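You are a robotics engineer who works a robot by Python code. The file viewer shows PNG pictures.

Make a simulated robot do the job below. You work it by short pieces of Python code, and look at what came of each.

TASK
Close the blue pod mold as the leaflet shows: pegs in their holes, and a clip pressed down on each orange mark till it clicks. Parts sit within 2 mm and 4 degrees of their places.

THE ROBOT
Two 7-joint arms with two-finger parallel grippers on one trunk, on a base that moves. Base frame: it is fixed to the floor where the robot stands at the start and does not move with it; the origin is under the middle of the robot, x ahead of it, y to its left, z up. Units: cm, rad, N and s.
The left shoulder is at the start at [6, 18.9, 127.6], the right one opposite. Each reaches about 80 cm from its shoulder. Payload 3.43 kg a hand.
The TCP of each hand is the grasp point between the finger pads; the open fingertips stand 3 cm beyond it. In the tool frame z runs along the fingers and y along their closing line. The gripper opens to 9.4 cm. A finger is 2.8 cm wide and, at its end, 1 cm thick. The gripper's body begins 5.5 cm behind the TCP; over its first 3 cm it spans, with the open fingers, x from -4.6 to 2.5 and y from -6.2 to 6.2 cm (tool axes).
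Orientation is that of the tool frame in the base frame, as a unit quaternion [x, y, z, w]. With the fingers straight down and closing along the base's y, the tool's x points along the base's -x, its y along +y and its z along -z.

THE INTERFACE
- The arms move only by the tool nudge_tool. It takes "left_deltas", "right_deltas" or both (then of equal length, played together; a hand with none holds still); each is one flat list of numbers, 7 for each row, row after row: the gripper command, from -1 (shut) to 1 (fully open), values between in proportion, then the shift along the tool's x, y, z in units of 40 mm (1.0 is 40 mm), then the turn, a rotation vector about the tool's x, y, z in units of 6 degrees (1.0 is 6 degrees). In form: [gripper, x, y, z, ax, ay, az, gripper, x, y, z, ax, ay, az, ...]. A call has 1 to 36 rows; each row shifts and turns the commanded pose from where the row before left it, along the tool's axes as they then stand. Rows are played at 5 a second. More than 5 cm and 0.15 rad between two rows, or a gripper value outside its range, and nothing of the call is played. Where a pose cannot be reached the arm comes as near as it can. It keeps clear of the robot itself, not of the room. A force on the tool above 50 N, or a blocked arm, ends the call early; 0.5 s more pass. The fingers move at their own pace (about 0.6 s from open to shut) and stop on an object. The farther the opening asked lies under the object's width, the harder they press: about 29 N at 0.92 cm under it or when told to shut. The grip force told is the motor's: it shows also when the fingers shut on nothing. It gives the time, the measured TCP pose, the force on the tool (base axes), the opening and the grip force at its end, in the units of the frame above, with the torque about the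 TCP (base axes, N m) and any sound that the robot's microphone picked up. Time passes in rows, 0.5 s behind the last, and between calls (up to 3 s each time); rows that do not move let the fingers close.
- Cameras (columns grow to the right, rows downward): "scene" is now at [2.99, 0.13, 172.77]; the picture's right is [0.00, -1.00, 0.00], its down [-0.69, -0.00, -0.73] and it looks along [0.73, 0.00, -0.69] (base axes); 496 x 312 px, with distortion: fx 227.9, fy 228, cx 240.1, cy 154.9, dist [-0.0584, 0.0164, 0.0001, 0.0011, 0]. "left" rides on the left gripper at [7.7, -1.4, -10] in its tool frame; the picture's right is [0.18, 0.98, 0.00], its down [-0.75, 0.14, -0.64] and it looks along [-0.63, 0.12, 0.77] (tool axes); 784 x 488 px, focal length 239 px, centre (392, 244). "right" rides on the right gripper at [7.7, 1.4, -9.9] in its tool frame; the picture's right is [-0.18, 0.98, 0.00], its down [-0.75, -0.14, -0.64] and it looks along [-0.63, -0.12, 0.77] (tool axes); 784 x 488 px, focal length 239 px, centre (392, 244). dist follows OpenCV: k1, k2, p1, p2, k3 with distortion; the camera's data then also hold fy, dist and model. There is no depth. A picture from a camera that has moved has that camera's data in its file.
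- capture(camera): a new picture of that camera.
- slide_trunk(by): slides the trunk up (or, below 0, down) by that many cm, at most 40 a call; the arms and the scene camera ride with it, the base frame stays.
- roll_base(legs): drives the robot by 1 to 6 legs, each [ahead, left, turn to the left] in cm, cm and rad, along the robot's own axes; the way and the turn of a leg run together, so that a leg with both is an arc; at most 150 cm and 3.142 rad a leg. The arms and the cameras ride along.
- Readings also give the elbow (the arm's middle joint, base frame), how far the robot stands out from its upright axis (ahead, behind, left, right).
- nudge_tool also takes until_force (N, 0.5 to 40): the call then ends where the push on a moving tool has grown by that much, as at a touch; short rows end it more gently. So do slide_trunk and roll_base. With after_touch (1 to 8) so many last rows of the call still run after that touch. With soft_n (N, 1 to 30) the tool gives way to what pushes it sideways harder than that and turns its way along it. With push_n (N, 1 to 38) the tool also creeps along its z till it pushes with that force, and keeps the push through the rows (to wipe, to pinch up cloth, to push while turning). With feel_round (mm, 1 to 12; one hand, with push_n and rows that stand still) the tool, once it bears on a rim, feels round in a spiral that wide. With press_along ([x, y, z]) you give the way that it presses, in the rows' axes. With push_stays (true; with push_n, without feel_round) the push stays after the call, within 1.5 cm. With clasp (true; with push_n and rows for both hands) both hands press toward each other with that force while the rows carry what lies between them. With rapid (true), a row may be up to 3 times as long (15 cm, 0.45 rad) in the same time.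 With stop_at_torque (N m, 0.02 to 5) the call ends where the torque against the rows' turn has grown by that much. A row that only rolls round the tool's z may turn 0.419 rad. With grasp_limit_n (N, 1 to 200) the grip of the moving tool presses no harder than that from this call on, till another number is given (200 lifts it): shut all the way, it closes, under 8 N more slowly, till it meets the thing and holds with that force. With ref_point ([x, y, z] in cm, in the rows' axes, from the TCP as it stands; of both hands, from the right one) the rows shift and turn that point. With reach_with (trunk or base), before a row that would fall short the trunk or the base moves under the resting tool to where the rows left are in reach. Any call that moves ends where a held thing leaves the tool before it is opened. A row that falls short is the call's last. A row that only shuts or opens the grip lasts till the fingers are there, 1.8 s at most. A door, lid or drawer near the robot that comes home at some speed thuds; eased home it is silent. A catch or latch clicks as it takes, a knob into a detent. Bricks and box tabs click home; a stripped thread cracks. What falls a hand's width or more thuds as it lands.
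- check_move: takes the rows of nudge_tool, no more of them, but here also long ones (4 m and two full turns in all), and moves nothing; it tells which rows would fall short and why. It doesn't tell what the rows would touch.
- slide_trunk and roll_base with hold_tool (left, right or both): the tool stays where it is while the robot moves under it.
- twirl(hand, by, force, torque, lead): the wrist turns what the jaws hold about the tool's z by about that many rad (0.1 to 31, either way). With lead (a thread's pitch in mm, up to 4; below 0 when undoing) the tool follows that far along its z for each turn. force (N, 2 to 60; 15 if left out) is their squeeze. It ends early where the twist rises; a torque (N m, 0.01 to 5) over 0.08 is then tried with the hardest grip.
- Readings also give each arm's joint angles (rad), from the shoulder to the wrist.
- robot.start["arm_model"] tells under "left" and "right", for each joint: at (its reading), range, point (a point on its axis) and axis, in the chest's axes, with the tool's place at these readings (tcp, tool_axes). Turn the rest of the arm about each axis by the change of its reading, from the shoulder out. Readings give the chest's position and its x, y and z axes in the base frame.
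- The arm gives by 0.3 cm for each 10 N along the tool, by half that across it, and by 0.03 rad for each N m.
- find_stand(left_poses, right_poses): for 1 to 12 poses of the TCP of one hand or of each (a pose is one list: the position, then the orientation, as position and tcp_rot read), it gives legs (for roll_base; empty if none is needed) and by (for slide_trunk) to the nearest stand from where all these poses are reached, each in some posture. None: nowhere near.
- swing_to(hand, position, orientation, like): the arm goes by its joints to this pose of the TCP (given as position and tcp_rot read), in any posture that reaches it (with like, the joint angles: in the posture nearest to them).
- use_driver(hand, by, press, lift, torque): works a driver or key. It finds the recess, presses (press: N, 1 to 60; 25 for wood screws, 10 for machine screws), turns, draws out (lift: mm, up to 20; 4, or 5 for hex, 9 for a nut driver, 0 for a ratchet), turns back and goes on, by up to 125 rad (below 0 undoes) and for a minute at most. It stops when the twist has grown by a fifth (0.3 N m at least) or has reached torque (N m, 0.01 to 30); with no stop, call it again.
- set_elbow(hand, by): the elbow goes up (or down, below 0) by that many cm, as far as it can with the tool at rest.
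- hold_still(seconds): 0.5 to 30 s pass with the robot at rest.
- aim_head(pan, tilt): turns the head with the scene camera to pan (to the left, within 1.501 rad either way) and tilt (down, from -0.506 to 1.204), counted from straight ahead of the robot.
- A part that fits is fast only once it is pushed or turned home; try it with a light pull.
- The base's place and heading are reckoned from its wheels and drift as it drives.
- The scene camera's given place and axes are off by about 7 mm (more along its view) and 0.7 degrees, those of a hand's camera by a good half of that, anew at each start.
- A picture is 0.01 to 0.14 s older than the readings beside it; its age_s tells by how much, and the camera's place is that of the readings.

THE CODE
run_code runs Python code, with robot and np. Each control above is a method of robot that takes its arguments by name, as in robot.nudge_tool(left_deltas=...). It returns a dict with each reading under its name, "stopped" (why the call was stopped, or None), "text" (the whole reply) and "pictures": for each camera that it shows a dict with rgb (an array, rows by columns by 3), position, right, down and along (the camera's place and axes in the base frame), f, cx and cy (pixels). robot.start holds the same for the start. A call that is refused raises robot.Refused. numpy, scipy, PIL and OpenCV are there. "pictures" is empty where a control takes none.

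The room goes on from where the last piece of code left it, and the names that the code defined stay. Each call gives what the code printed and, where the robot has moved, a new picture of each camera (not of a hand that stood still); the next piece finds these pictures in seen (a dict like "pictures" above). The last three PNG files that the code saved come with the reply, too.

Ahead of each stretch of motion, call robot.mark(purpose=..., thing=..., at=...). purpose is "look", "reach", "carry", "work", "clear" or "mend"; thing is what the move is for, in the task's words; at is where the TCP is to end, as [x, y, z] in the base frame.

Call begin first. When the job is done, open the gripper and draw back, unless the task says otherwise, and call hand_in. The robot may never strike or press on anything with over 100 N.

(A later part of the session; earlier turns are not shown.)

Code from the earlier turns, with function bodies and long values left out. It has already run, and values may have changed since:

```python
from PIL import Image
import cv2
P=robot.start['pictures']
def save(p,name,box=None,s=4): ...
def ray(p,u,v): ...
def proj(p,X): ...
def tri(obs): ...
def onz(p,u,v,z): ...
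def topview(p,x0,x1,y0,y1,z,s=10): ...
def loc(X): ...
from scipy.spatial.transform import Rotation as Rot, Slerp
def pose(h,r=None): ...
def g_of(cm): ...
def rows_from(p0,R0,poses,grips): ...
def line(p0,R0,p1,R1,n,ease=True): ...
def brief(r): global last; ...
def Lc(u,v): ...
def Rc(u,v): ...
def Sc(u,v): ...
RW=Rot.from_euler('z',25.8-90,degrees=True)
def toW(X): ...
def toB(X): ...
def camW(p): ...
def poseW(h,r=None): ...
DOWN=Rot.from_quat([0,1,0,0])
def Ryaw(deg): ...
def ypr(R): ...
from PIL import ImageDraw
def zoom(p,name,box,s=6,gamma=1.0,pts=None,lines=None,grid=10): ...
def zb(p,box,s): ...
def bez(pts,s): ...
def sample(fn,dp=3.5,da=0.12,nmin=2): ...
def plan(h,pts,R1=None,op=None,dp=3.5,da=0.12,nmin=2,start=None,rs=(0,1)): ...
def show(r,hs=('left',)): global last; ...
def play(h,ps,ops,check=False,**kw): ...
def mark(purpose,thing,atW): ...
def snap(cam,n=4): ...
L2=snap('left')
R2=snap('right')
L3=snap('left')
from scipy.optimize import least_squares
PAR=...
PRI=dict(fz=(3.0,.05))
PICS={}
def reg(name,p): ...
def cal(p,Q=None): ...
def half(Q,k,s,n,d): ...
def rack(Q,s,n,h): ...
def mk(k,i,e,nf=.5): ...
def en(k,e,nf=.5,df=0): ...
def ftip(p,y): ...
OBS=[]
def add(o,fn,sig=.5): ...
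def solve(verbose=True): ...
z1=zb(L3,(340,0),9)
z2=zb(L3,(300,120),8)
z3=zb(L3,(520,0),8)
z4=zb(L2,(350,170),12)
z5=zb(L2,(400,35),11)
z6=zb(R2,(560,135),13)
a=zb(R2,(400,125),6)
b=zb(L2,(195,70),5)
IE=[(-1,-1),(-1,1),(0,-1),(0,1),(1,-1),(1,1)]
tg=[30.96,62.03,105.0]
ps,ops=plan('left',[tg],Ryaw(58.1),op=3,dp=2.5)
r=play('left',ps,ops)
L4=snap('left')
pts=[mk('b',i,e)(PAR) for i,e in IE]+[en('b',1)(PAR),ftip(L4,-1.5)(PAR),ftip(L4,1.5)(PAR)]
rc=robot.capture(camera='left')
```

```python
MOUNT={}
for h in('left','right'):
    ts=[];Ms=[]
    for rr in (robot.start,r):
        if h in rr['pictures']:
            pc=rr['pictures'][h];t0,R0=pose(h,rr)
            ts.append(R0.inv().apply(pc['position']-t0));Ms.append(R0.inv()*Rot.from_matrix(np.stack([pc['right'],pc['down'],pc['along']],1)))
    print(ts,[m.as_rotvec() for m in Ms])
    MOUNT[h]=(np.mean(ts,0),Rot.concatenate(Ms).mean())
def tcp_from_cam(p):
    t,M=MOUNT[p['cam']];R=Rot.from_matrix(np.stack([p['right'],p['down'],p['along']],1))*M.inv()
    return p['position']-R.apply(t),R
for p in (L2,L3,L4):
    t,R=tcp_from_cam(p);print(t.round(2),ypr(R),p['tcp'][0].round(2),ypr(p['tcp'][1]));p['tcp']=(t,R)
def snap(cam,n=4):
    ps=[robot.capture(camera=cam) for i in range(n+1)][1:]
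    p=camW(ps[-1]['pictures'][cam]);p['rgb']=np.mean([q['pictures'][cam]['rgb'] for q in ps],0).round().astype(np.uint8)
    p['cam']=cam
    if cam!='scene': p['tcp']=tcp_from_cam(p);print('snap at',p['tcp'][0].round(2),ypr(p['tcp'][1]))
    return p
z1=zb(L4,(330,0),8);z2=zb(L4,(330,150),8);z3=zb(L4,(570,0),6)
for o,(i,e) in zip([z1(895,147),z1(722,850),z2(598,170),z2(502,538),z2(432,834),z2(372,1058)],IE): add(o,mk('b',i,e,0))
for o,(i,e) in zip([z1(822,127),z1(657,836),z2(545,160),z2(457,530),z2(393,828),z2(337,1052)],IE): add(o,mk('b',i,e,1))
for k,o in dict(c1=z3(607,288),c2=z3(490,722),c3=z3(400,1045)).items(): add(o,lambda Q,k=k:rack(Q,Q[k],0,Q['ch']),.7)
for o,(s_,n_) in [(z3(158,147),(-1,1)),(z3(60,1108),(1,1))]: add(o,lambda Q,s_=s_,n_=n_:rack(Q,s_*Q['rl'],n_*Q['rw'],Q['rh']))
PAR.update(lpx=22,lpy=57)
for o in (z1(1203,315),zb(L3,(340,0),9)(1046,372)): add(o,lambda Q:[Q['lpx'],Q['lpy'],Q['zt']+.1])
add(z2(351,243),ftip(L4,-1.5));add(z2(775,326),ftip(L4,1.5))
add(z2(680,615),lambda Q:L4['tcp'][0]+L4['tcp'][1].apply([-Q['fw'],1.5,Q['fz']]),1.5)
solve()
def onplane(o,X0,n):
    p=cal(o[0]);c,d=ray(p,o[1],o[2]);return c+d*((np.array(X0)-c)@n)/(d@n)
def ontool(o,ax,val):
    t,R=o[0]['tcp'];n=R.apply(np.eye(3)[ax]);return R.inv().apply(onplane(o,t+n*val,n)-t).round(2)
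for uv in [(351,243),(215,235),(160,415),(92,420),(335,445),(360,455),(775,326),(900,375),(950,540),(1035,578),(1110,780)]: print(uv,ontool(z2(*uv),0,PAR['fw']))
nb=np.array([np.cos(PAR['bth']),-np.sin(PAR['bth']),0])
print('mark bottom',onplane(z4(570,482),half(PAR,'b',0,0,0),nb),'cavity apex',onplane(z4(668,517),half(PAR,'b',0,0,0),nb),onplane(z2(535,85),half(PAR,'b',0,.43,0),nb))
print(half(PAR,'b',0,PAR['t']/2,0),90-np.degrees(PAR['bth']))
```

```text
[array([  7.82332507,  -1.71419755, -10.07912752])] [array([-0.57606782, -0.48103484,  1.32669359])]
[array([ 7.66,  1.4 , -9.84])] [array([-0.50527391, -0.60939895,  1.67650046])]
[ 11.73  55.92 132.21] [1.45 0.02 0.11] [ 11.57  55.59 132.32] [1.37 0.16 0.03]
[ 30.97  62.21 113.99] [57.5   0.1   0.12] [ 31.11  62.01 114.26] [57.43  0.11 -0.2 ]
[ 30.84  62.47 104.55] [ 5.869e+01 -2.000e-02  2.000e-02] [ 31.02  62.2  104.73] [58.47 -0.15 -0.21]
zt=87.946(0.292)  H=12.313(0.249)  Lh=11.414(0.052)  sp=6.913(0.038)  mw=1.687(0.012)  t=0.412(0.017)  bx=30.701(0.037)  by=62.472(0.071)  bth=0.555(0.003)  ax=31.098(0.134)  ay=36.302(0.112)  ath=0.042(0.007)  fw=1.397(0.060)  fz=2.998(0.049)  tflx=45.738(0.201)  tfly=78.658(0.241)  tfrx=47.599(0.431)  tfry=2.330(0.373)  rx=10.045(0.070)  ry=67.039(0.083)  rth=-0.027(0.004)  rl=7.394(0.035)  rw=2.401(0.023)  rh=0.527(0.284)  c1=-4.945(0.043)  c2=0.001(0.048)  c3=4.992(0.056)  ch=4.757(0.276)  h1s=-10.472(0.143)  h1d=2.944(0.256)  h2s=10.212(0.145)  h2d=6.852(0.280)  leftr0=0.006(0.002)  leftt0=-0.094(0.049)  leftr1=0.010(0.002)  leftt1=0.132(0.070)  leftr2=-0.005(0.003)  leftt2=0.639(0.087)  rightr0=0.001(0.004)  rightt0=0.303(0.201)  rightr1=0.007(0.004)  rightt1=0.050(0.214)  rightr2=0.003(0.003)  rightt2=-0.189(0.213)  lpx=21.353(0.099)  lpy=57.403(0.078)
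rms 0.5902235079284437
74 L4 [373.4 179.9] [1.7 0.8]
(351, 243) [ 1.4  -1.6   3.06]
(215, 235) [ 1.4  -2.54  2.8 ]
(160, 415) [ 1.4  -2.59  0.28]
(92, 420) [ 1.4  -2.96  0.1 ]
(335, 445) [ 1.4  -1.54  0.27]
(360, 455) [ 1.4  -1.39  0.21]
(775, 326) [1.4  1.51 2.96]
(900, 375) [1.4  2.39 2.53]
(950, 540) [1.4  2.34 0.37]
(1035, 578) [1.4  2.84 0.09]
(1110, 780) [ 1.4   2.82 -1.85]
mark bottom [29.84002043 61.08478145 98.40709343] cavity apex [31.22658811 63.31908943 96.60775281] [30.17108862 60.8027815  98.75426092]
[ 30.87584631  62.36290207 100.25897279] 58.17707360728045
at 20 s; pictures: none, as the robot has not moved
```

```python
smp=[(L2,[11.57,55.59,132.32],[1.37,.16,.03]),(L3,[31.11,62.01,114.26],[57.43,.11,-.2]),(L4,[31.02,62.2,104.73],[58.47,-.15,-.21])]
ts=[];Ms=[]
for p,t,e in smp:
    R0=Rot.from_euler('zyx',e,degrees=True)*DOWN
    ts.append(R0.inv().apply(p['position']-t));Ms.append(R0.inv()*Rot.from_matrix(np.stack([p['right'],p['down'],p['along']],1)))
    print(ts[-1].round(2),Ms[-1].as_rotvec().round(4))
print(camW(seen['left'])['position'],L4['position'],r['pictures'].keys())
MOUNT['left']=(np.mean(ts,0),Rot.concatenate(Ms).mean())
for p in (L2,L3,L4): p['tcp']=tcp_from_cam(p);print(p['tcp'][0].round(2),ypr(p['tcp'][1]))
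PRI['fz']=(3,.15)
solve()
print(half(PAR,'b',0,PAR['t']/2,0),90-np.degrees(PAR['bth']))
def fk(h,r):
    m=robot.start['arm_model'][h];q=r[h+'_joint angles']
    p=np.array(m['tcp']);R=Rot.from_matrix(np.array(m['tool_axes']).T)
    for i in range(6,-1,-1):
        Ri=Rot.from_rotvec(np.array(m['axis'][i])*(q[i]-m['at'][i]));p=Ri.apply(p-m['point'][i])+m['point'][i];R=Ri*R
    C=Rot.from_matrix(np.array(r['chest axes']).T)
    return toW(C.apply(p)+r['chest position']).round(2),ypr(RW.inv()*C*R)
print(fk('left',r))
```

```text
[ 7.68 -1.41 -9.95] [-0.5791 -0.4818  1.3252]
[ 7.78 -1.53 -9.77] [-0.582  -0.4827  1.3253]
[ 7.7  -1.49 -9.88] [-0.5817 -0.479   1.3238]
[ 28.23559886  54.8927678  114.63      ] [ 28.23559886  54.8927678  114.63      ] dict_keys([])
[ 11.6   55.64 132.4 ] [ 1.33  0.2  -0.06]
[ 31.13  61.94 114.18] [57.38  0.07 -0.12]
[ 31.01  62.21 104.74] [58.57 -0.06 -0.22]
zt=87.970(0.319)  H=12.323(0.250)  Lh=11.470(0.052)  sp=6.959(0.037)  mw=1.697(0.012)  t=0.414(0.017)  bx=30.898(0.036)  by=62.298(0.067)  bth=0.556(0.003)  ax=31.252(0.133)  ay=36.042(0.109)  ath=0.045(0.007)  fw=1.376(0.056)  fz=3.010(0.133)  tflx=46.031(0.206)  tfly=78.572(0.236)  tfrx=47.789(0.433)  tfry=1.995(0.375)  rx=10.153(0.068)  ry=66.907(0.080)  rth=-0.027(0.004)  rl=7.426(0.034)  rw=2.409(0.023)  rh=0.537(0.283)  c1=-4.978(0.043)  c2=-0.012(0.048)  c3=5.003(0.056)  ch=4.786(0.275)  h1s=-10.496(0.143)  h1d=2.937(0.256)  h2s=10.246(0.145)  h2d=6.855(0.280)  leftr0=0.003(0.002)  leftt0=-0.368(0.048)  leftr1=0.011(0.002)  leftt1=0.067(0.102)  leftr2=-0.004(0.003)  leftt2=0.430(0.122)  rightr0=-0.000(0.004)  rightt0=0.044(0.188)  rightr1=0.007(0.003)  rightt1=0.143(0.221)  rightr2=0.004(0.004)  rightt2=-0.224(0.221)  lpx=21.505(0.099)  lpy=57.229(0.075)
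rms 0.5739336908687503
74 L4 [373.4 179.9] [1.5 0.9]
[ 31.07425529  62.18896273 100.2921967 ] 58.15838369947285
(array([ 30.92,  62.23, 104.82]), array([58.5 , -0.12, -0.11]))
at 20 s; pictures: none, as the robot has not moved
```

```python
tg=[31.07,62.19,101.35]
mark("reach","mold half with the pegs",tg)
ps,ops=plan('left',[tg],Ryaw(58.15),op=1.6,dp=1.2)
ps+= [ps[-1]]*3;ops+=[1.6,0,0]
r=play('left',ps,ops)
L5=snap('left');reg('L5',L5)
pts=[mk('b',i,e,n)(PAR) for i,e in IE for n in(0,1)]
zoom(cal(L5),'a.png',(320,0,520,290),4.5,0.7,pts=pts)
```

```text
left W [ 30.98  62.06 101.42] [5.801e+01 3.000e-02 4.100e-01] F [0.4 0.  0.5] T [-0.02 -0.04 -0.01] open 0.33 gf 29.1 q [0.087, 1.089, 0.37, 1.328, -0.014, 0.354, 0.915] chest 140.53 stopped None
>> left_mean force: [-0.23, -0.08, -0.1]
>> right_mean force: [-0.21, -0.08, -0.16]
>> left joints allow a turn about the tool's z of: [3.84, -2.094]
snap at [ 31.01  62.08 101.46] [58.07  0.09  0.26]
at 22 s; pictures: scene, left, a.png
```

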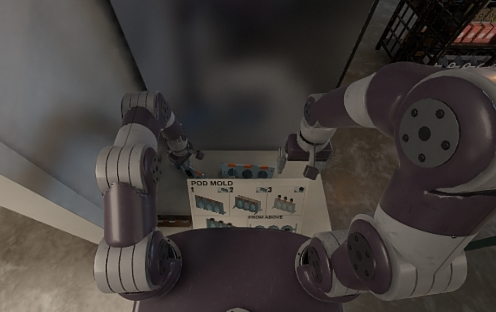

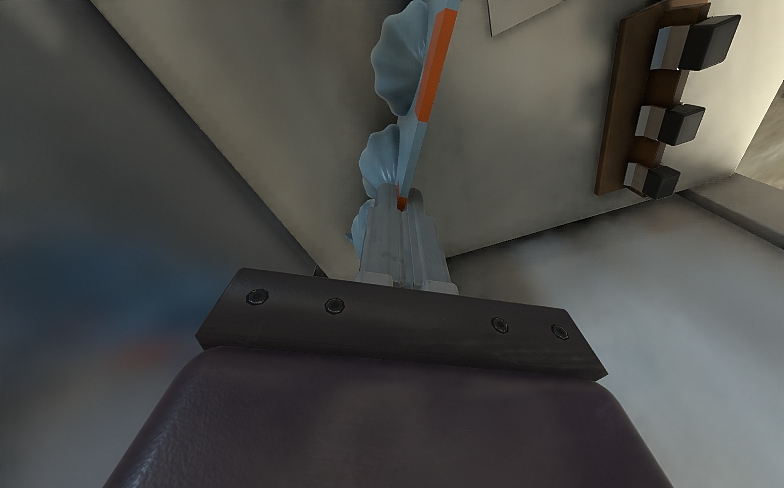

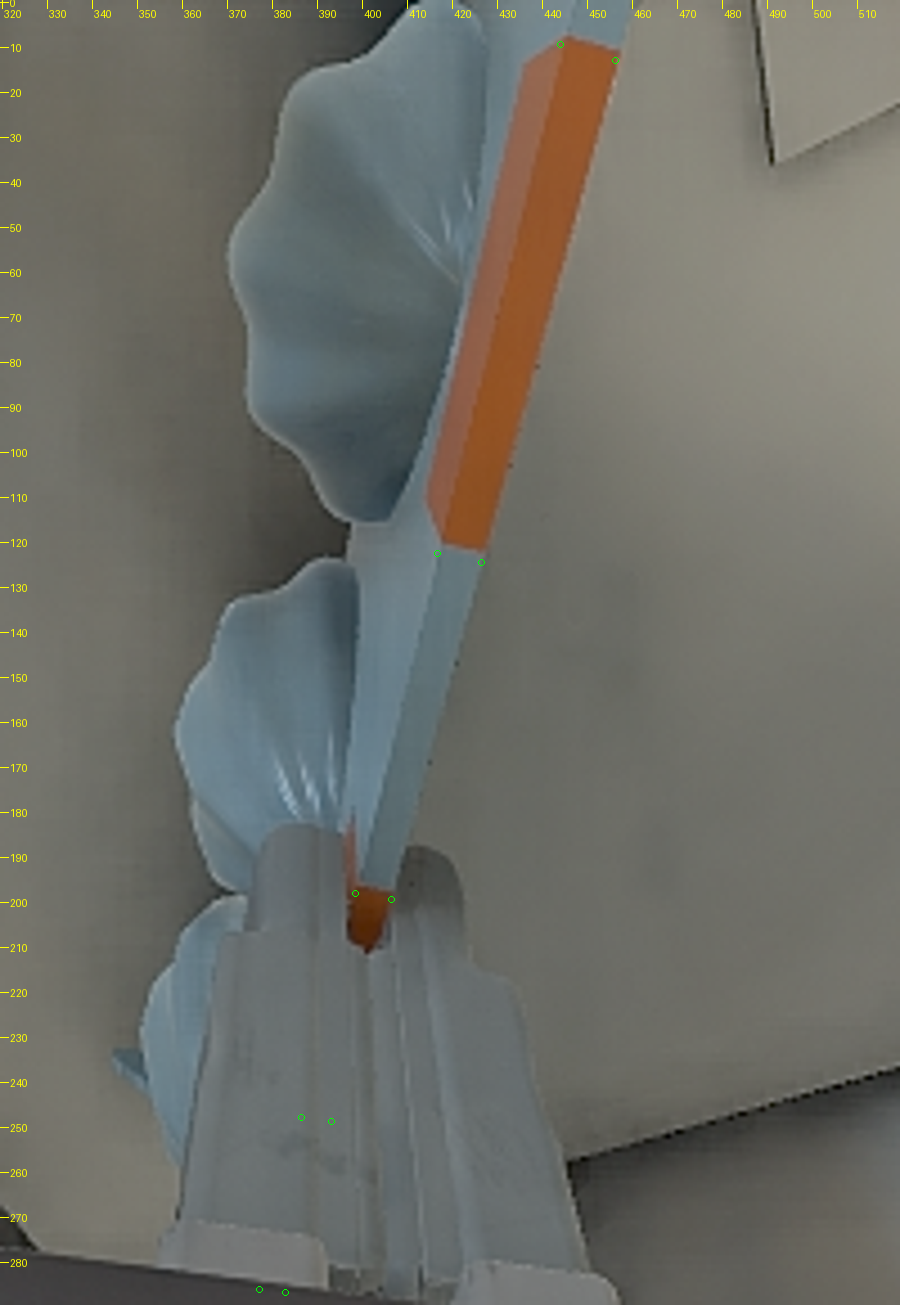

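```python
def ss(t,a,b):
    x=np.clip((t-a)/(b-a),0,1);return 0.4*x+0.6*(3*x*x-2*x**3)
p0,R0=poseW('left');y0=ypr(R0)[0]
N=36;ps=[];yf=-92.6
for i in range(1,N+1):
    yaw=y0+(yf-y0)*ss(i,1.5,27)
    z=p0[2]+2.5*ss(i,0,4)-1.2*ss(i,30,36)
    xy=p0[:2]+(np.array([32.2,63.3])-p0[:2])*ss(i,2,10)+np.array([29.7-32.2,0])*ss(i,18,26)+np.array([28.5-29.7,36.15-63.3])*ss(i,25,36)
    ps.append((np.array([*xy,z]),Ryaw(yaw)))
Bpts=np.array([[s,n,0] for s in np.linspace(-11.5,11.5,24) for n in(-.2,.2)]+[[11.5,-4.3,0],[-11.5,-4.3,0],[10.4,.9,0],[-10.4,.9,0]])
Apts=np.array([half(PAR,'a',s,0,0)[:2] for s in np.linspace(-11.5,11.5,47)]+[half(PAR,'a',11.5,n,0)[:2] for n in np.linspace(0,4.4,9)])
m=[]
for p,R in ps:
    X=(p+R.apply(Bpts))[:,:2]
    m.append([np.linalg.norm(X[:,None]-Apts[None],axis=2).min(),78.5-X[:,1].max(),46.3-X[:,0].max(),np.hypot(np.maximum(X[:,0]-22.3,0),np.maximum(X[:,1]-57.3,0)).min()])
m=np.min(m,0);print('clearances A, wall, fridge, leaflet foot',m.round(1))
play('left',ps,[0]*N,check=True)
if m[:3].min()>1.2:
    mark("carry","mold half with the pegs",ps[-1][0])
    r=play('left',ps,[0]*N)
    L6=snap('left');reg('L6',L6);R6=snap('right')
    pts=[mk('a',i,e,n)(PAR) for i,e in IE for n in(0,1)]
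    zoom(cal(L6),'a.png',(340,0,600,290),4.5,0.7,pts=pts)
    zoom(R6,'b.png',(380,110,600,260),6,0.8)
```

```text
clearances A, wall, fridge, leaflet foot [1.8 3.7 1.9 0. ]
every row is in reach
left W [ 28.64  36.32 102.89] [-9.237e+01  1.100e-01  3.000e-02] F [-0.5 -0.6 -0.7] T [0.03 0.01 0.02] open 0.33 gf 29.1 q [-0.503, 1.093, 0.36, 1.236, 0.003, 0.454, -1.134] chest 140.49 stopped None
>> left joints allow a turn about the tool's z of: [1.745, -4.014]
snap at [ 28.62  36.29 102.88] [-92.28   0.32   0.11]
snap at [ 14.16  22.63 132.16] [1.39 0.1  0.02]
at 31 s; pictures: scene, left, a.png, b.png
```

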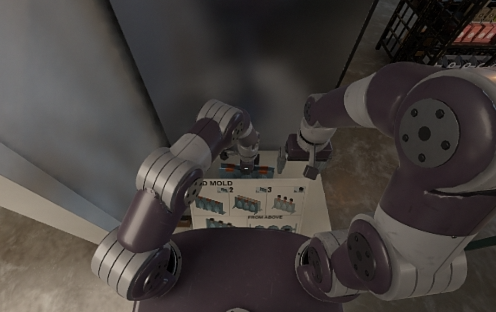

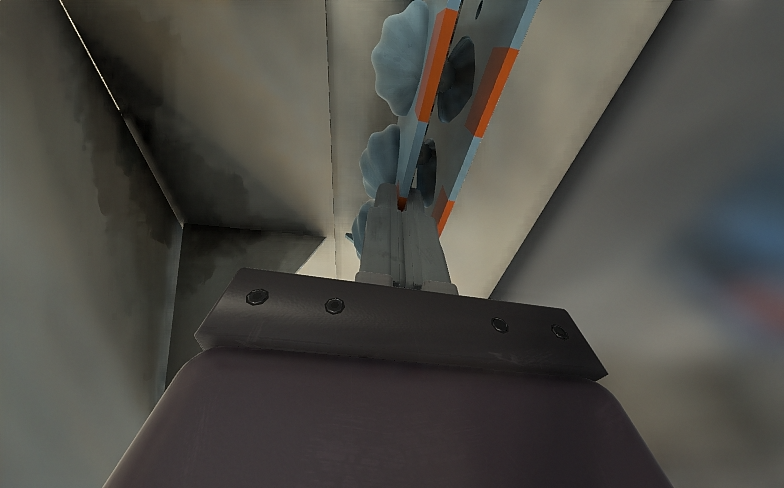

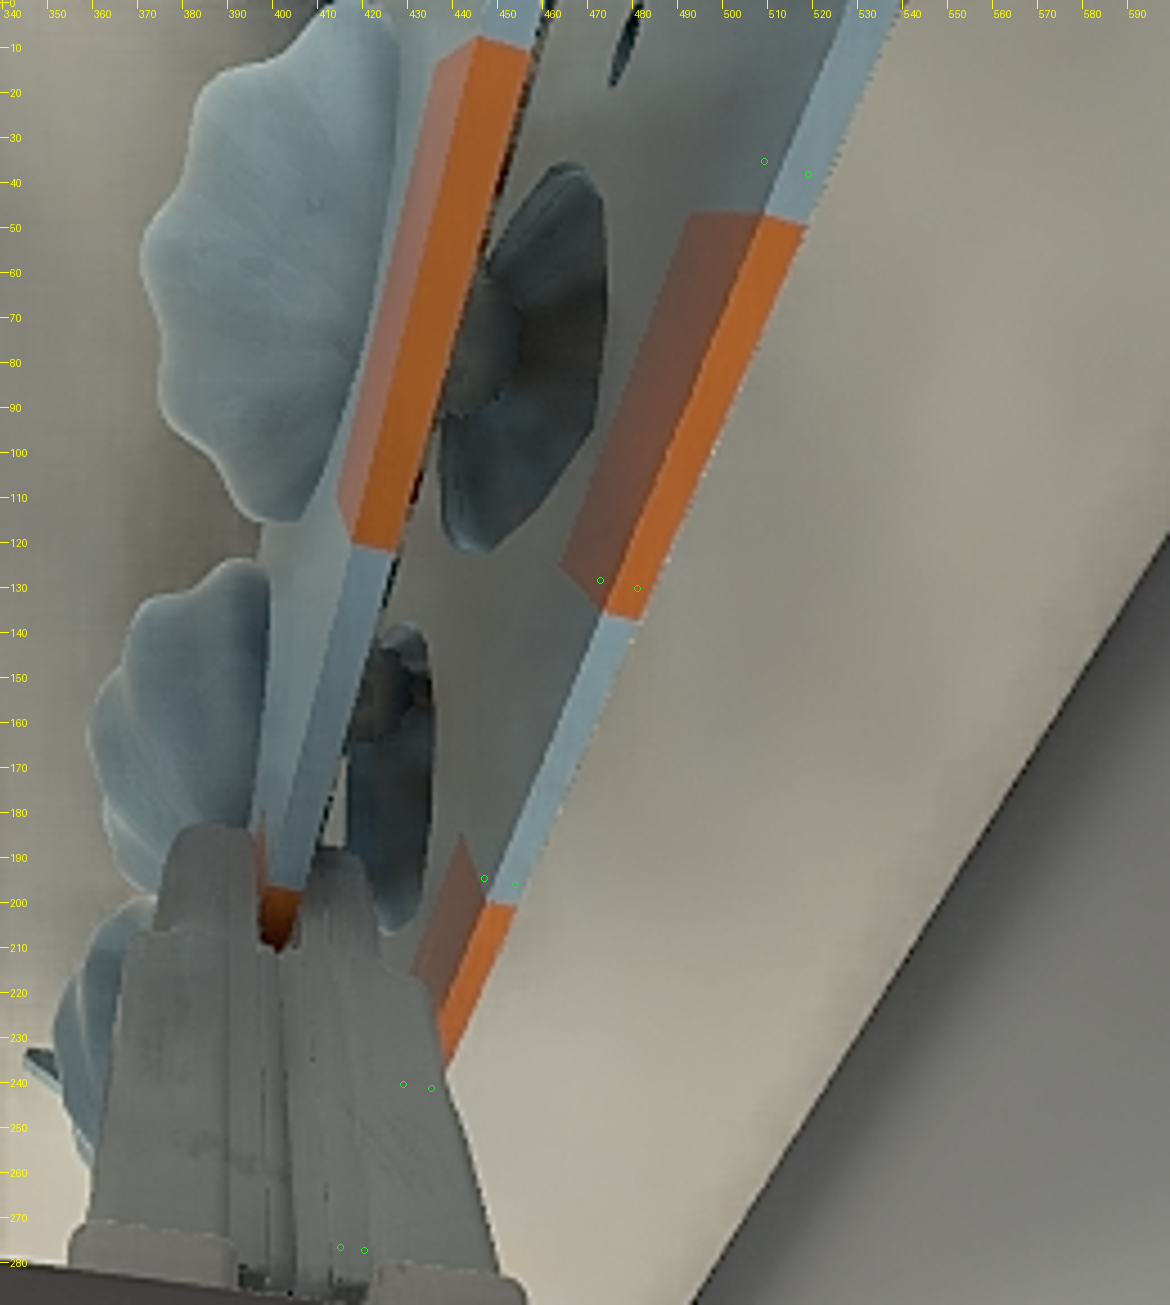

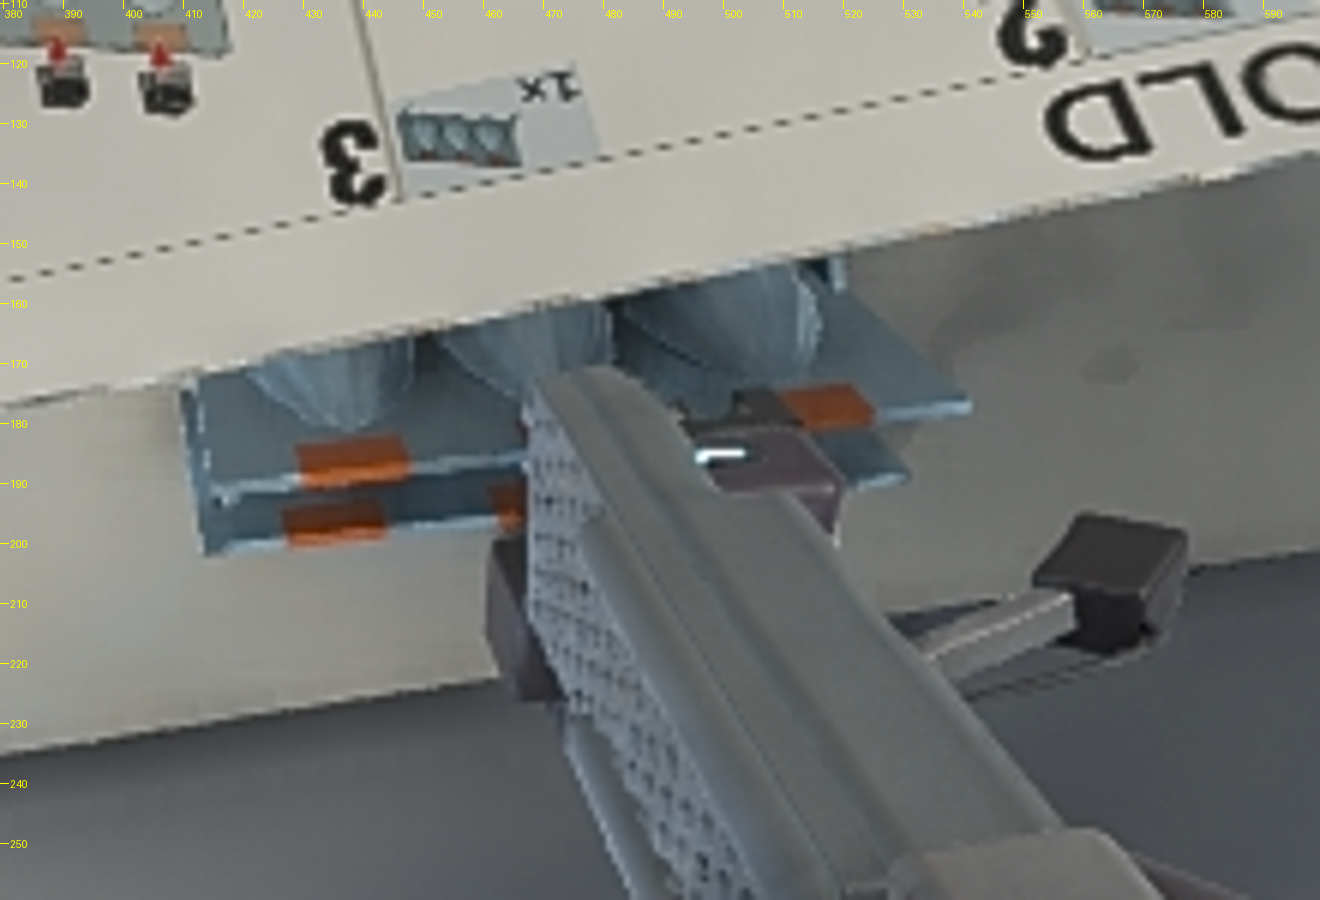

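```python
z1=zb(L6,(340,0),4.5)
Bo=[z1(531,49),z1(395,552),z1(304,890)];Bo2=[z1(477,36),z1(351,543),z1(268,885)]
Ao=[z1(765,213),z1(603,614),z1(486,901)];Ao2=[z1(807,226),z1(641,621),z1(517,906)]
for z in (1.17,):
    b1=np.array([ontool(o,2,z) for o in Bo]);b2=np.array([ontool(o,2,z) for o in Bo2]);print('B',b1,b2,(b1+b2)[0,0]/2-(b1+b2)[2,0]/2)
for z in (2.4,2.6):
    a1=np.array([ontool(o,2,z) for o in Ao]);a2=np.array([ontool(o,2,z) for o in Ao2]);print('A',a1,a2,(a1+a2)[0,0]/2-(a1+a2)[2,0]/2)
print([onplane(o,[0,0,100.29],np.array([0,0,1])).round(2) for o in Ao+Ao2])
na=np.array([np.cos(PAR['ath']),-np.sin(PAR['ath']),0]);A0=onplane(Ao[0],[0,0,100.29],np.array([0,0,1]))
print('hole',onplane(z1(612,88),A0,na),onplane(z1(640,-20),A0,na),'mark bottom',onplane(z1(688,212),A0,na),onplane(z1(560,565),A0,na))
```

```text
B [[8.6  0.22 1.17]
 [5.23 0.21 1.17]
 [1.69 0.21 1.17]] [[ 8.59 -0.19  1.17]
 [ 5.22 -0.2   1.17]
 [ 1.68 -0.2   1.17]] 6.909999999999998
A [[8.18 2.8  2.4 ]
 [4.84 2.77 2.4 ]
 [1.34 2.73 2.4 ]] [[8.17 3.21 2.4 ]
 [4.85 3.2  2.4 ]
 [1.34 3.14 2.4 ]] 6.835000000000001
A [[8.19 2.88 2.6 ]
 [4.79 2.85 2.6 ]
 [1.24 2.81 2.6 ]] [[8.18 3.29 2.6 ]
 [4.81 3.28 2.6 ]
 [1.24 3.22 2.6 ]] 6.9449999999999985
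[array([ 31.8 ,  44.37, 100.29]), array([ 31.63,  40.98, 100.29]), array([ 31.45,  37.43, 100.29]), array([ 32.21,  44.35, 100.29]), array([ 32.07,  40.98, 100.29]), array([ 31.86,  37.43, 100.29])]
hole [31.85597153 45.62995985 93.41794795] [31.90181864 46.65940752 93.12359813] mark bottom [31.80006712 44.37468637 98.21850196] [31.64922628 40.98771742 98.24894326]
at 31 s; pictures: none, as the robot has not moved
```

```python
def rel(h,d,rot=(0,0,0)):
    p,R=poseW(h);return p+R.apply(d),R*Rot.from_rotvec(np.radians(rot))
tg,Rt=rel('left',[-0.41,1.27,1.30],[0,0,0.58])
mark("carry","mold half with the pegs",tg)
ps,ops=plan('left',[tg],Rt,op=0,dp=0.5)
ps+=[ps[-1]]*2;ops+=[0,0]
r=play('left',ps,ops)
L7=snap('left');reg('L7',L7)
def toolview(p,z,x0=-6,x1=10,y0=-4,y1=4,s=100):
    xs=np.arange(x0,x1,1/s);ys=np.arange(y0,y1,1/s)
    Y,X=np.meshgrid(ys,xs,indexing='ij');t,R=p['tcp']
    uv=proj(cal(p),t+R.apply(np.stack([X.ravel(),Y.ravel(),np.full(X.size,z)],1))).astype(np.float32)
    return cv2.remap(p['rgb'],uv[:,0].reshape(X.shape),uv[:,1].reshape(X.shape),cv2.INTER_CUBIC),xs,ys
def savetool(p,z,name,gamma=.7,**kw):
    a,xs,ys=toolview(p,z,**kw);im=Image.fromarray(((a/255)**gamma*255).astype(np.uint8));d=ImageDraw.Draw(im);s=1/(xs[1]-xs[0])
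    for x in range(int(np.ceil(xs[0])),int(xs[-1])+1):
        d.line([(x-xs[0])*s,0,(x-xs[0])*s,12],fill=(255,255,0));d.text(((x-xs[0])*s+3,10),str(x),fill=(255,255,0))
        for y in range(int(np.ceil(ys[0])),int(ys[-1])+1):
            u,v=(x-xs[0])*s,(y-ys[0])*s;d.ellipse([u-1,v-1,u+1,v+1],fill=(0,255,0))
    for y in range(int(np.ceil(ys[0])),int(ys[-1])+1): d.text((5,(y-ys[0])*s),str(y),fill=(255,255,0))
    im.save(name)
savetool(L7,1.17,'a.png',x0=-2,x1=10,y0=-2,y1=3,s=130)
zoom(cal(L7),'b.png',(340,0,560,260),5,0.7)
```

```text
left W [ 29.69  35.59 101.55] [-9.331e+01  3.000e-02 -1.100e-01] F [ 0.2  0.1 -1.1] T [-0.08 -0.03  0.  ] open 0.33 gf 28.6 q [-0.504, 1.175, 0.326, 1.148, -0.002, 0.489, -1.145] chest 140.49 stopped None
>> left_mean force: [0.08, -0.46, -1.01]
>> right_mean force: [0.2, -0.11, 0.02]
>> left joints allow a turn about the tool's z of: [1.745, -4.014]
snap at [ 29.92  35.49 101.48] [-9.326e+01  1.000e-02 -4.000e-02]
at 32 s; pictures: scene, left, a.png, b.png
```

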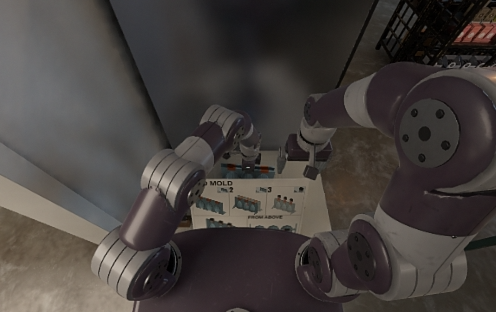

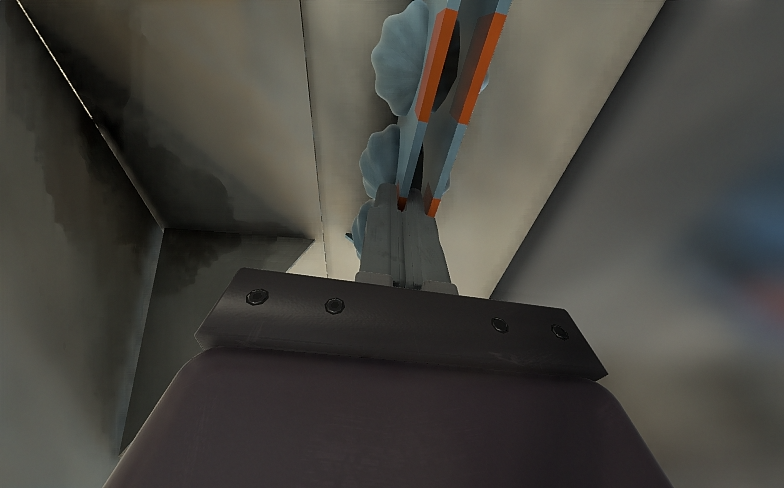

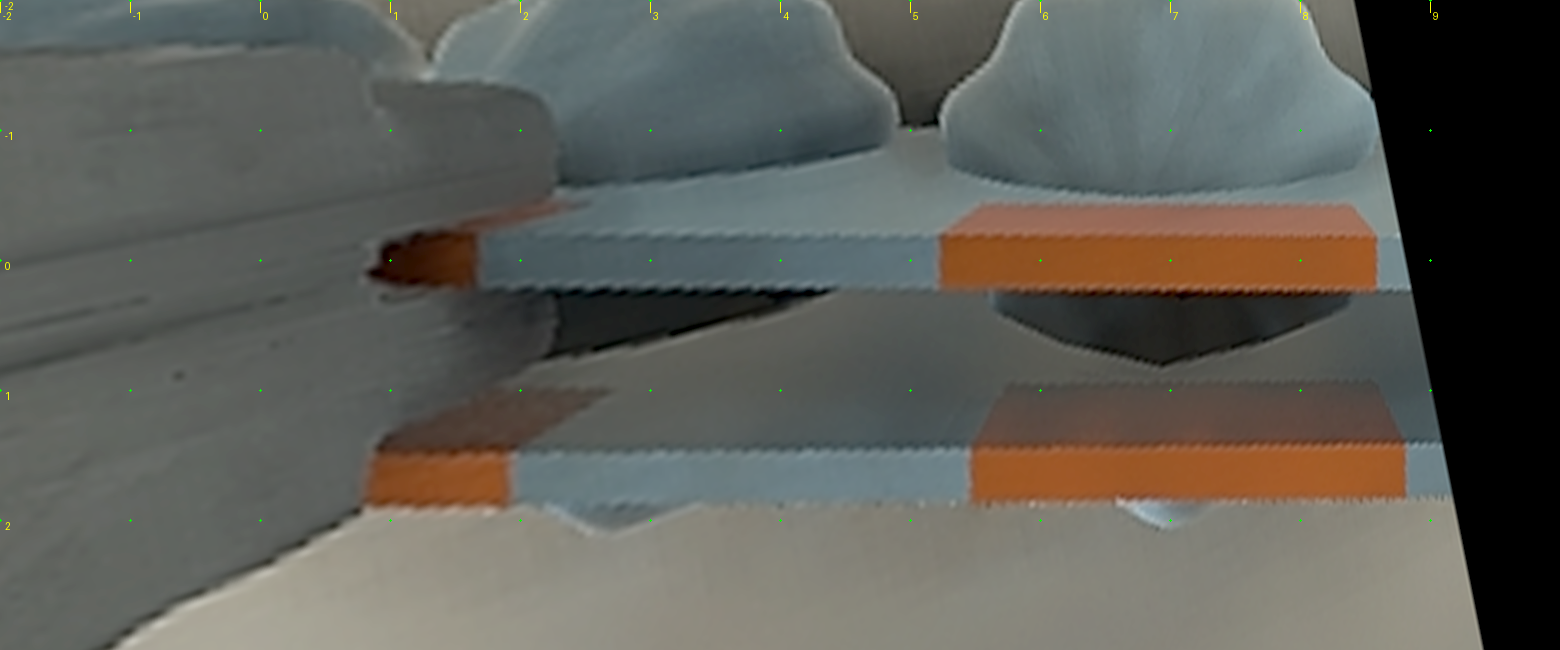

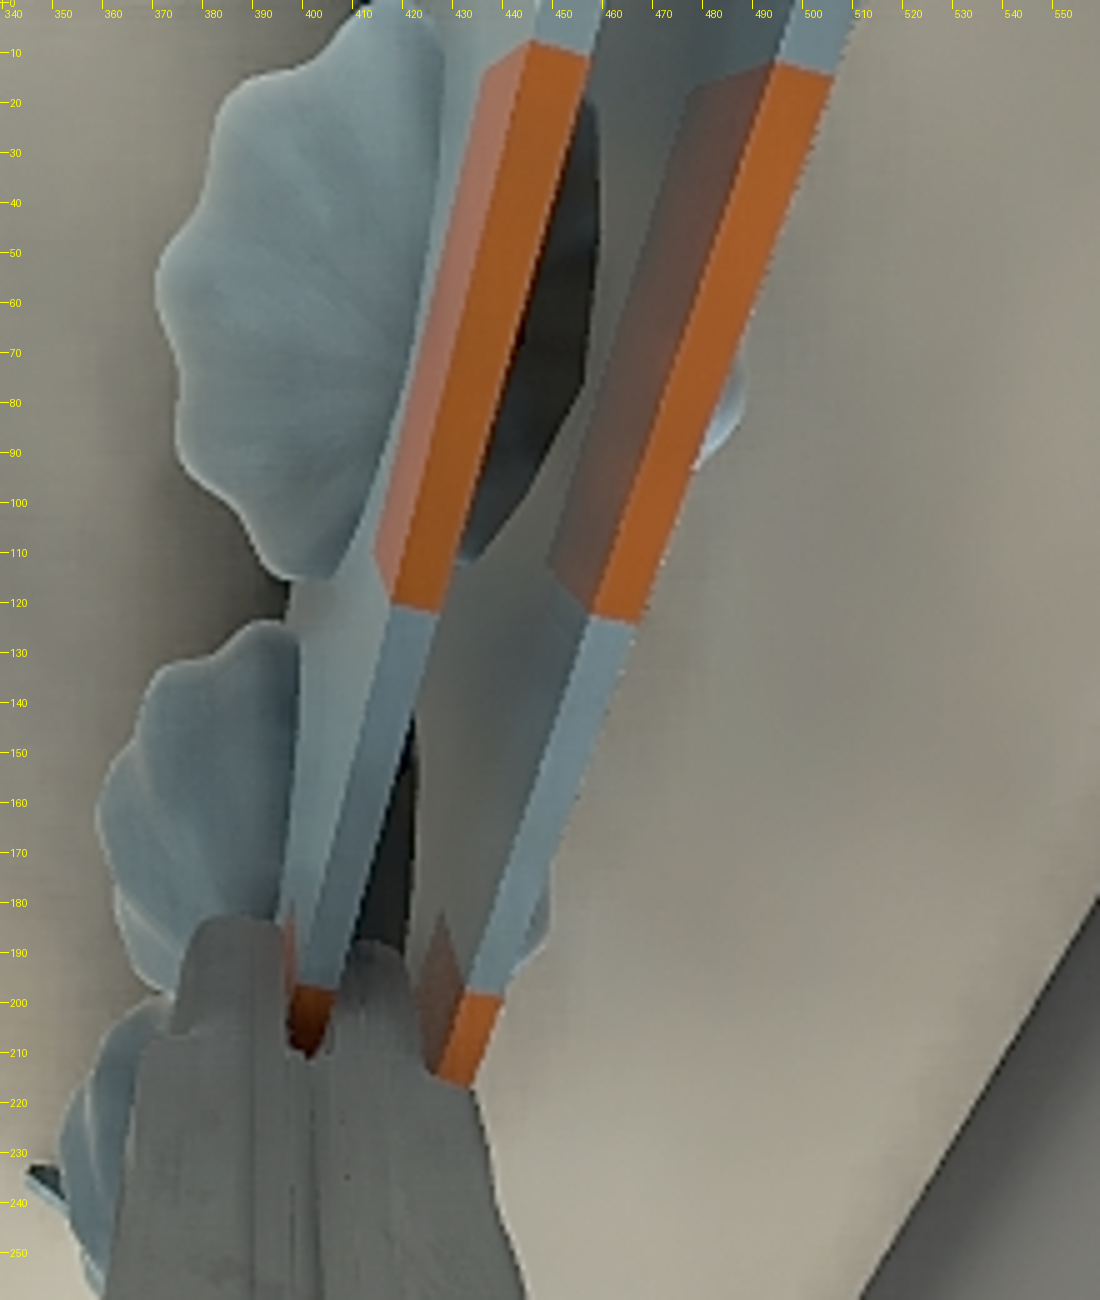

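```python
def edges(p,z,yc,xr=(1.2,9.0)):
    a,xs,ys=toolview(p,z,xr[0],xr[1],yc-.08,yc+.08,200);a=a.astype(float).mean(0);o=a[:,0]-a[:,2]
    th=(np.percentile(o,90)+np.percentile(o,10))/2;i=np.where((o[1:]-th)*(o[:-1]-th)<0)[0]
    return xs[i].round(3)
print(edges(L7,1.17,0),edges(L7,1.17,1.65))
tg,Rt=rel('left',[0.21,-0.02,0.08],[0,0,-0.5])
mark("carry","mold half with the pegs",tg)
ps,ops=plan('left',[tg],Rt,op=0,dp=0.5)
ps+=[ps[-1]]*2;ops+=[0,0]
r=play('left',ps,ops)
L8=snap('left')
print(edges(L8,1.17,0),edges(L8,1.17,1.68))
savetool(L8,1.17,'a.png',x0=-2,x1=10,y0=-2,y1=3,s=130)
```

```text
[1.49  1.58  5.225 8.585] [1.915 5.465 8.805]
left W [ 29.81  35.78 101.54] [-9.273e+01  1.400e-01 -8.000e-02] F [-1.   0.2 -1. ] T [-0.04  0.03  0.05] open 0.33 gf 28.9 q [-0.501, 1.173, 0.328, 1.15, 0.002, 0.487, -1.143] chest 140.49 stopped None
>> left_mean force: [0.15, 0.22, -0.86]
>> right_mean force: [0.32, -0.05, -0.4]
>> left joints allow a turn about the tool's z of: [1.745, -4.014]
snap at [ 29.84  35.63 101.53] [-9.282e+01  3.000e-02 -7.000e-02]
[1.48  1.59  5.23  8.585] [1.725 5.29  8.645]
at 33 s; pictures: scene, a.png
```

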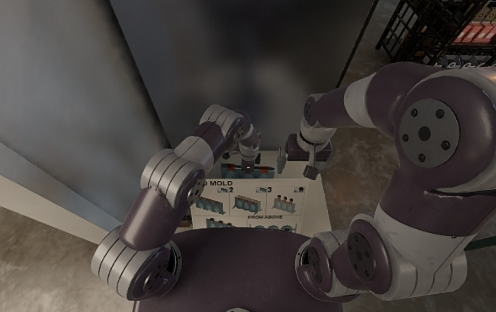

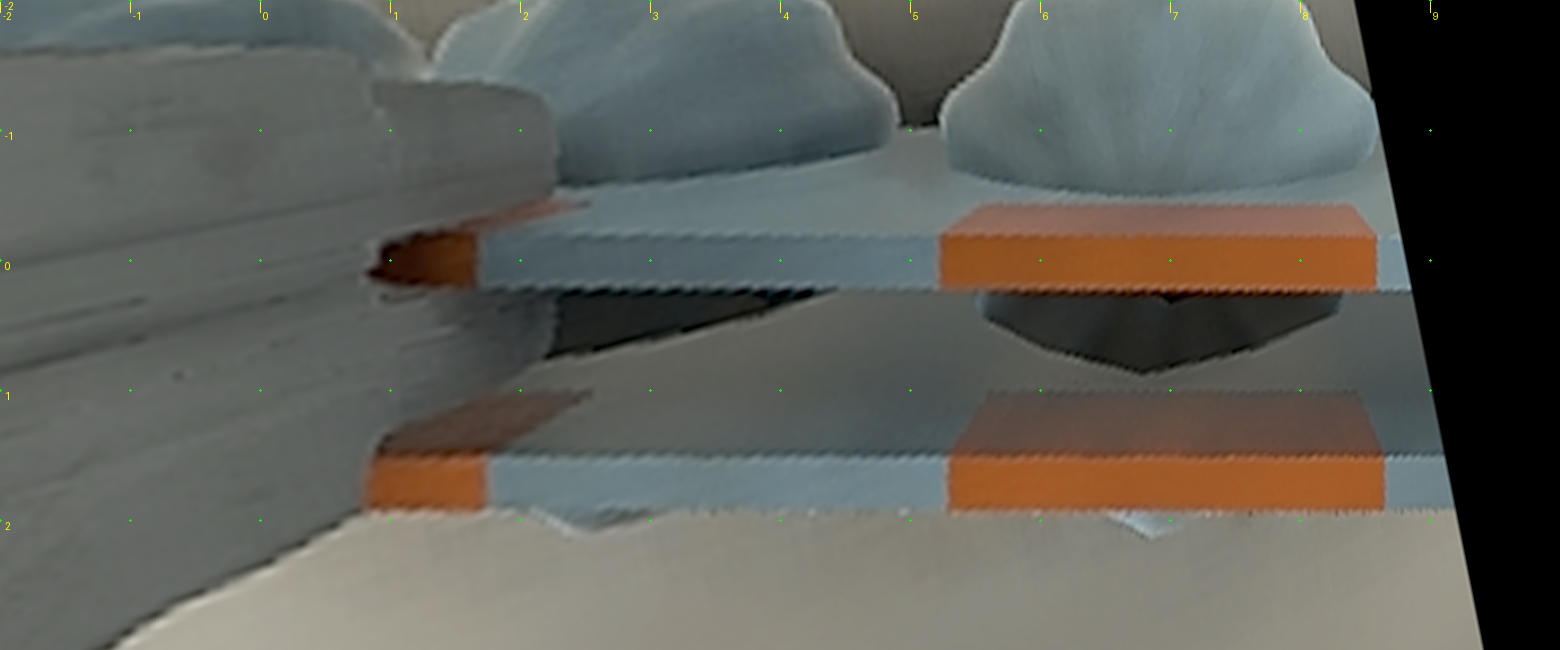

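```python
def relrows(h,steps):
    p,R=poseW(h);return [(p+R.apply(s[1:4]),R) for s in steps],[s[0] for s in steps]
ps,ops=relrows('left',[(0,.04,0,.06),(0,.04,0,.06),(.8,.04,0,.06),(.8,.04,0,.06),(.8,.04,0,-.4),(.8,.04,0,-1.3),(.8,.04,0,-2.3),(.8,.04,0.1,-2.8)])
mark("clear","mold half with the pegs",ps[-1][0])
r=play('left',ps,ops)
L9=snap('left');zt_=L9['tcp'][0][2]-100.33
print(edges(L9,zt_,-.1,(3,9.5)),edges(L9,zt_,1.6,(3,9.5)))
savetool(L9,zt_,'a.png',x0=-2,x1=10,y0=-2,y1=3,s=130)
```

```text
left W [ 29.88  36.08 104.32] [-9.273e+01  1.400e-01 -8.000e-02] F [ 0.1 -0.   0. ] T [-0.01 -0.03 -0.02] open 0.88 gf 0.1 q [-0.496, 1.089, 0.335, 1.211, 0.002, 0.504, -1.148] chest 140.49 stopped None
>> left joints allow a turn about the tool's z of: [1.745, -4.014]
snap at [ 29.97  35.94 104.31] [-92.75   0.12  -0.13]
[5.12  8.485] [5.305 8.335]
at 35 s; pictures: scene, left, a.png
```

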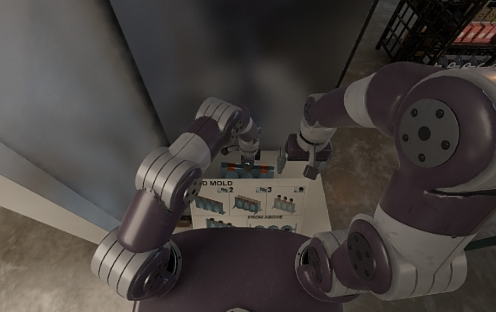

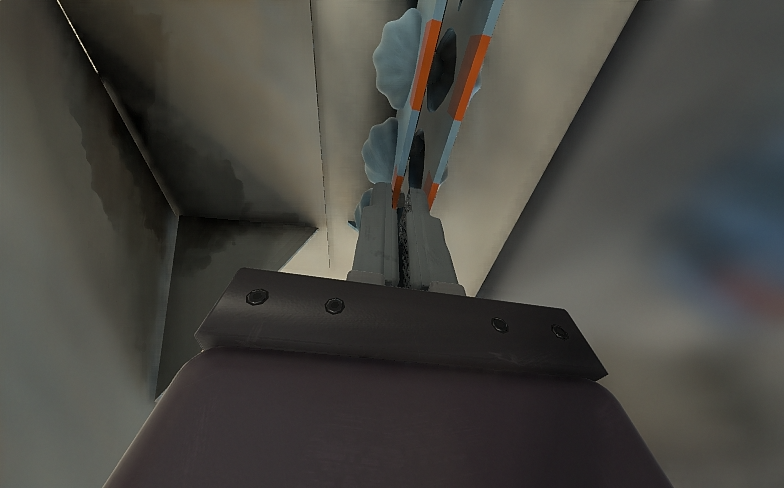

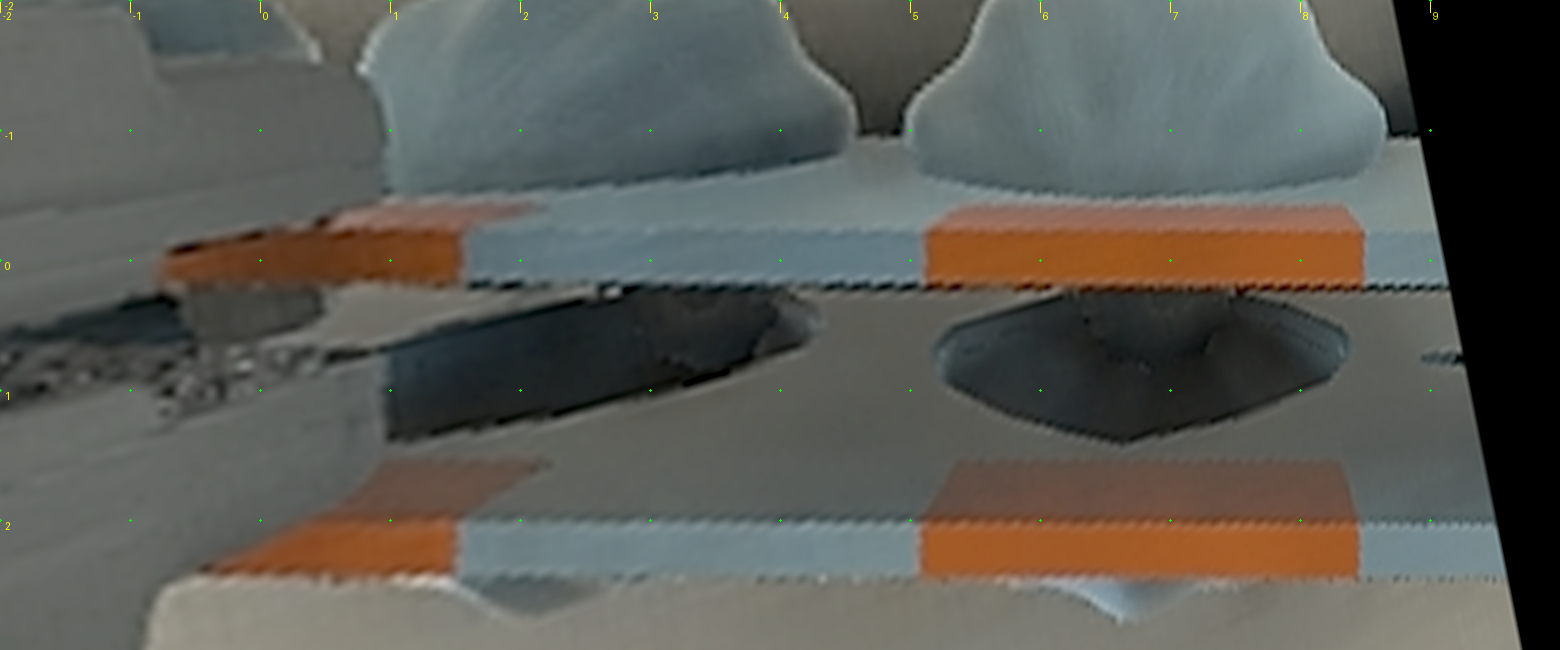

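```python
ps,ops=relrows('left',[(3.7,0,.35,0),(3.7,-.05,.8,0),(3.7,-.1,1.05,.2),(3.7,-.1,1.1,.7),(3.7,-.1,1.1,1.6),(3.7,-.1,1.1,2.5),(3.7,-.1,1.1,3.0),(3.7,-.1,1.1,3.15)])
mark("reach","both mold halves",ps[-1][0])
r=play('left',ps,ops)
La=snap('left');zt_=La['tcp'][0][2]-100.33
savetool(La,zt_,'a.png',x0=-4,x1=10,y0=-2.5,y1=2.5,s=110)
```

```text
left W [ 31.07  35.82 101.14] [-9.273e+01  2.200e-01  6.000e-02] F [-0.5 -0.3  0.7] T [ 0.   -0.01  0.  ] open 3.68 gf 0.0 q [-0.489, 1.22, 0.302, 1.091, 0.002, 0.529, -1.155] chest 140.49 stopped None
>> left joints allow a turn about the tool's z of: [1.745, -4.014]
snap at [ 31.04  35.93 101.17] [-9.269e+01  9.000e-02  3.000e-02]
at 37 s; pictures: scene, left, a.png
```

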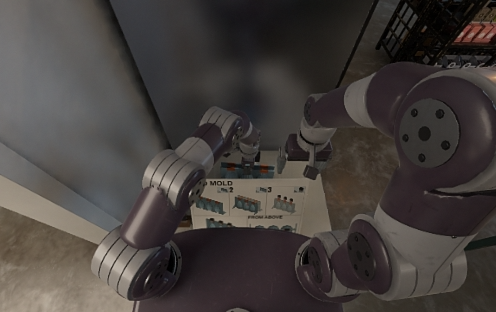

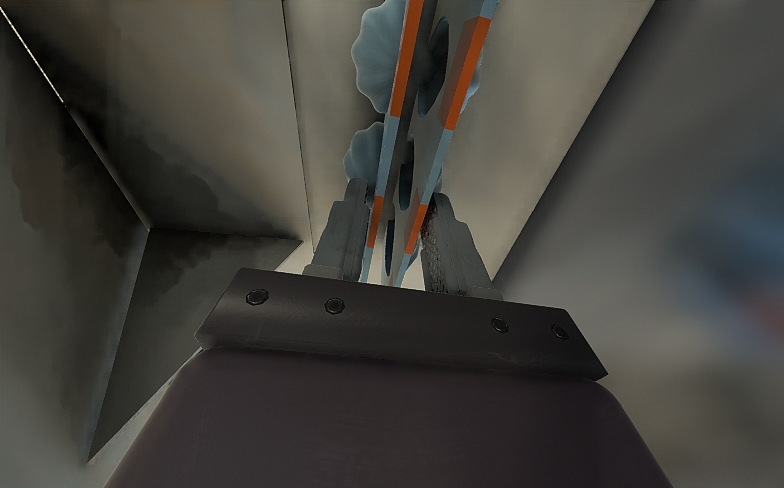

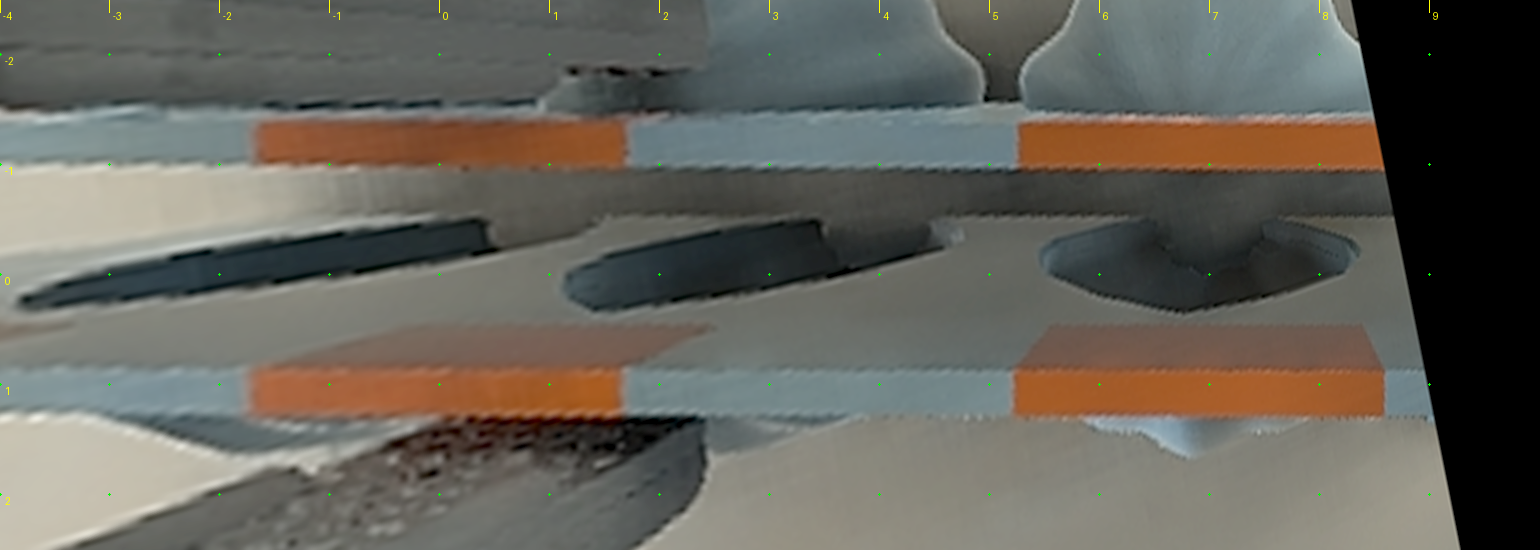

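```python
ps,ops=relrows('left',[(o,0,0,0) for o in (2.9,2.55,2.2,1.85,1.5,0,0,0)])
mark("work","pegs into their holes",ps[-1][0])
r=play('left',ps,ops,grasp_limit_n=7.5)
Lb=snap('left');zt_=Lb['tcp'][0][2]-100.33
savetool(Lb,zt_,'a.png',x0=-4,x1=10,y0=-2.5,y1=2.5,s=110)
Rb=snap('right');zoom(Rb,'b.png',(380,140,560,230),8,0.8)
```

```text
left W [ 31.09  35.86 101.1 ] [-9.273e+01  1.400e-01 -8.000e-02] F [-0.1  0.2 -1.6] T [-0.12 -0.06  0.  ] open 0.78 gf 10.0 q [-0.487, 1.22, 0.304, 1.091, 0.002, 0.527, -1.157] chest 140.49 stopped None
>> left_mean force: [-0.08, 0.22, -0.53]
>> right_mean force: [0.06, 0.06, -0.01]
>> left joints allow a turn about the tool's z of: [1.745, -4.014]
snap at [ 31.07  35.97 101.13] [-9.269e+01  3.000e-02 -0.000e+00]
snap at [ 14.16  22.64 132.16] [1.4  0.1  0.01]
at 47 s; pictures: scene, left, a.png, b.png
```

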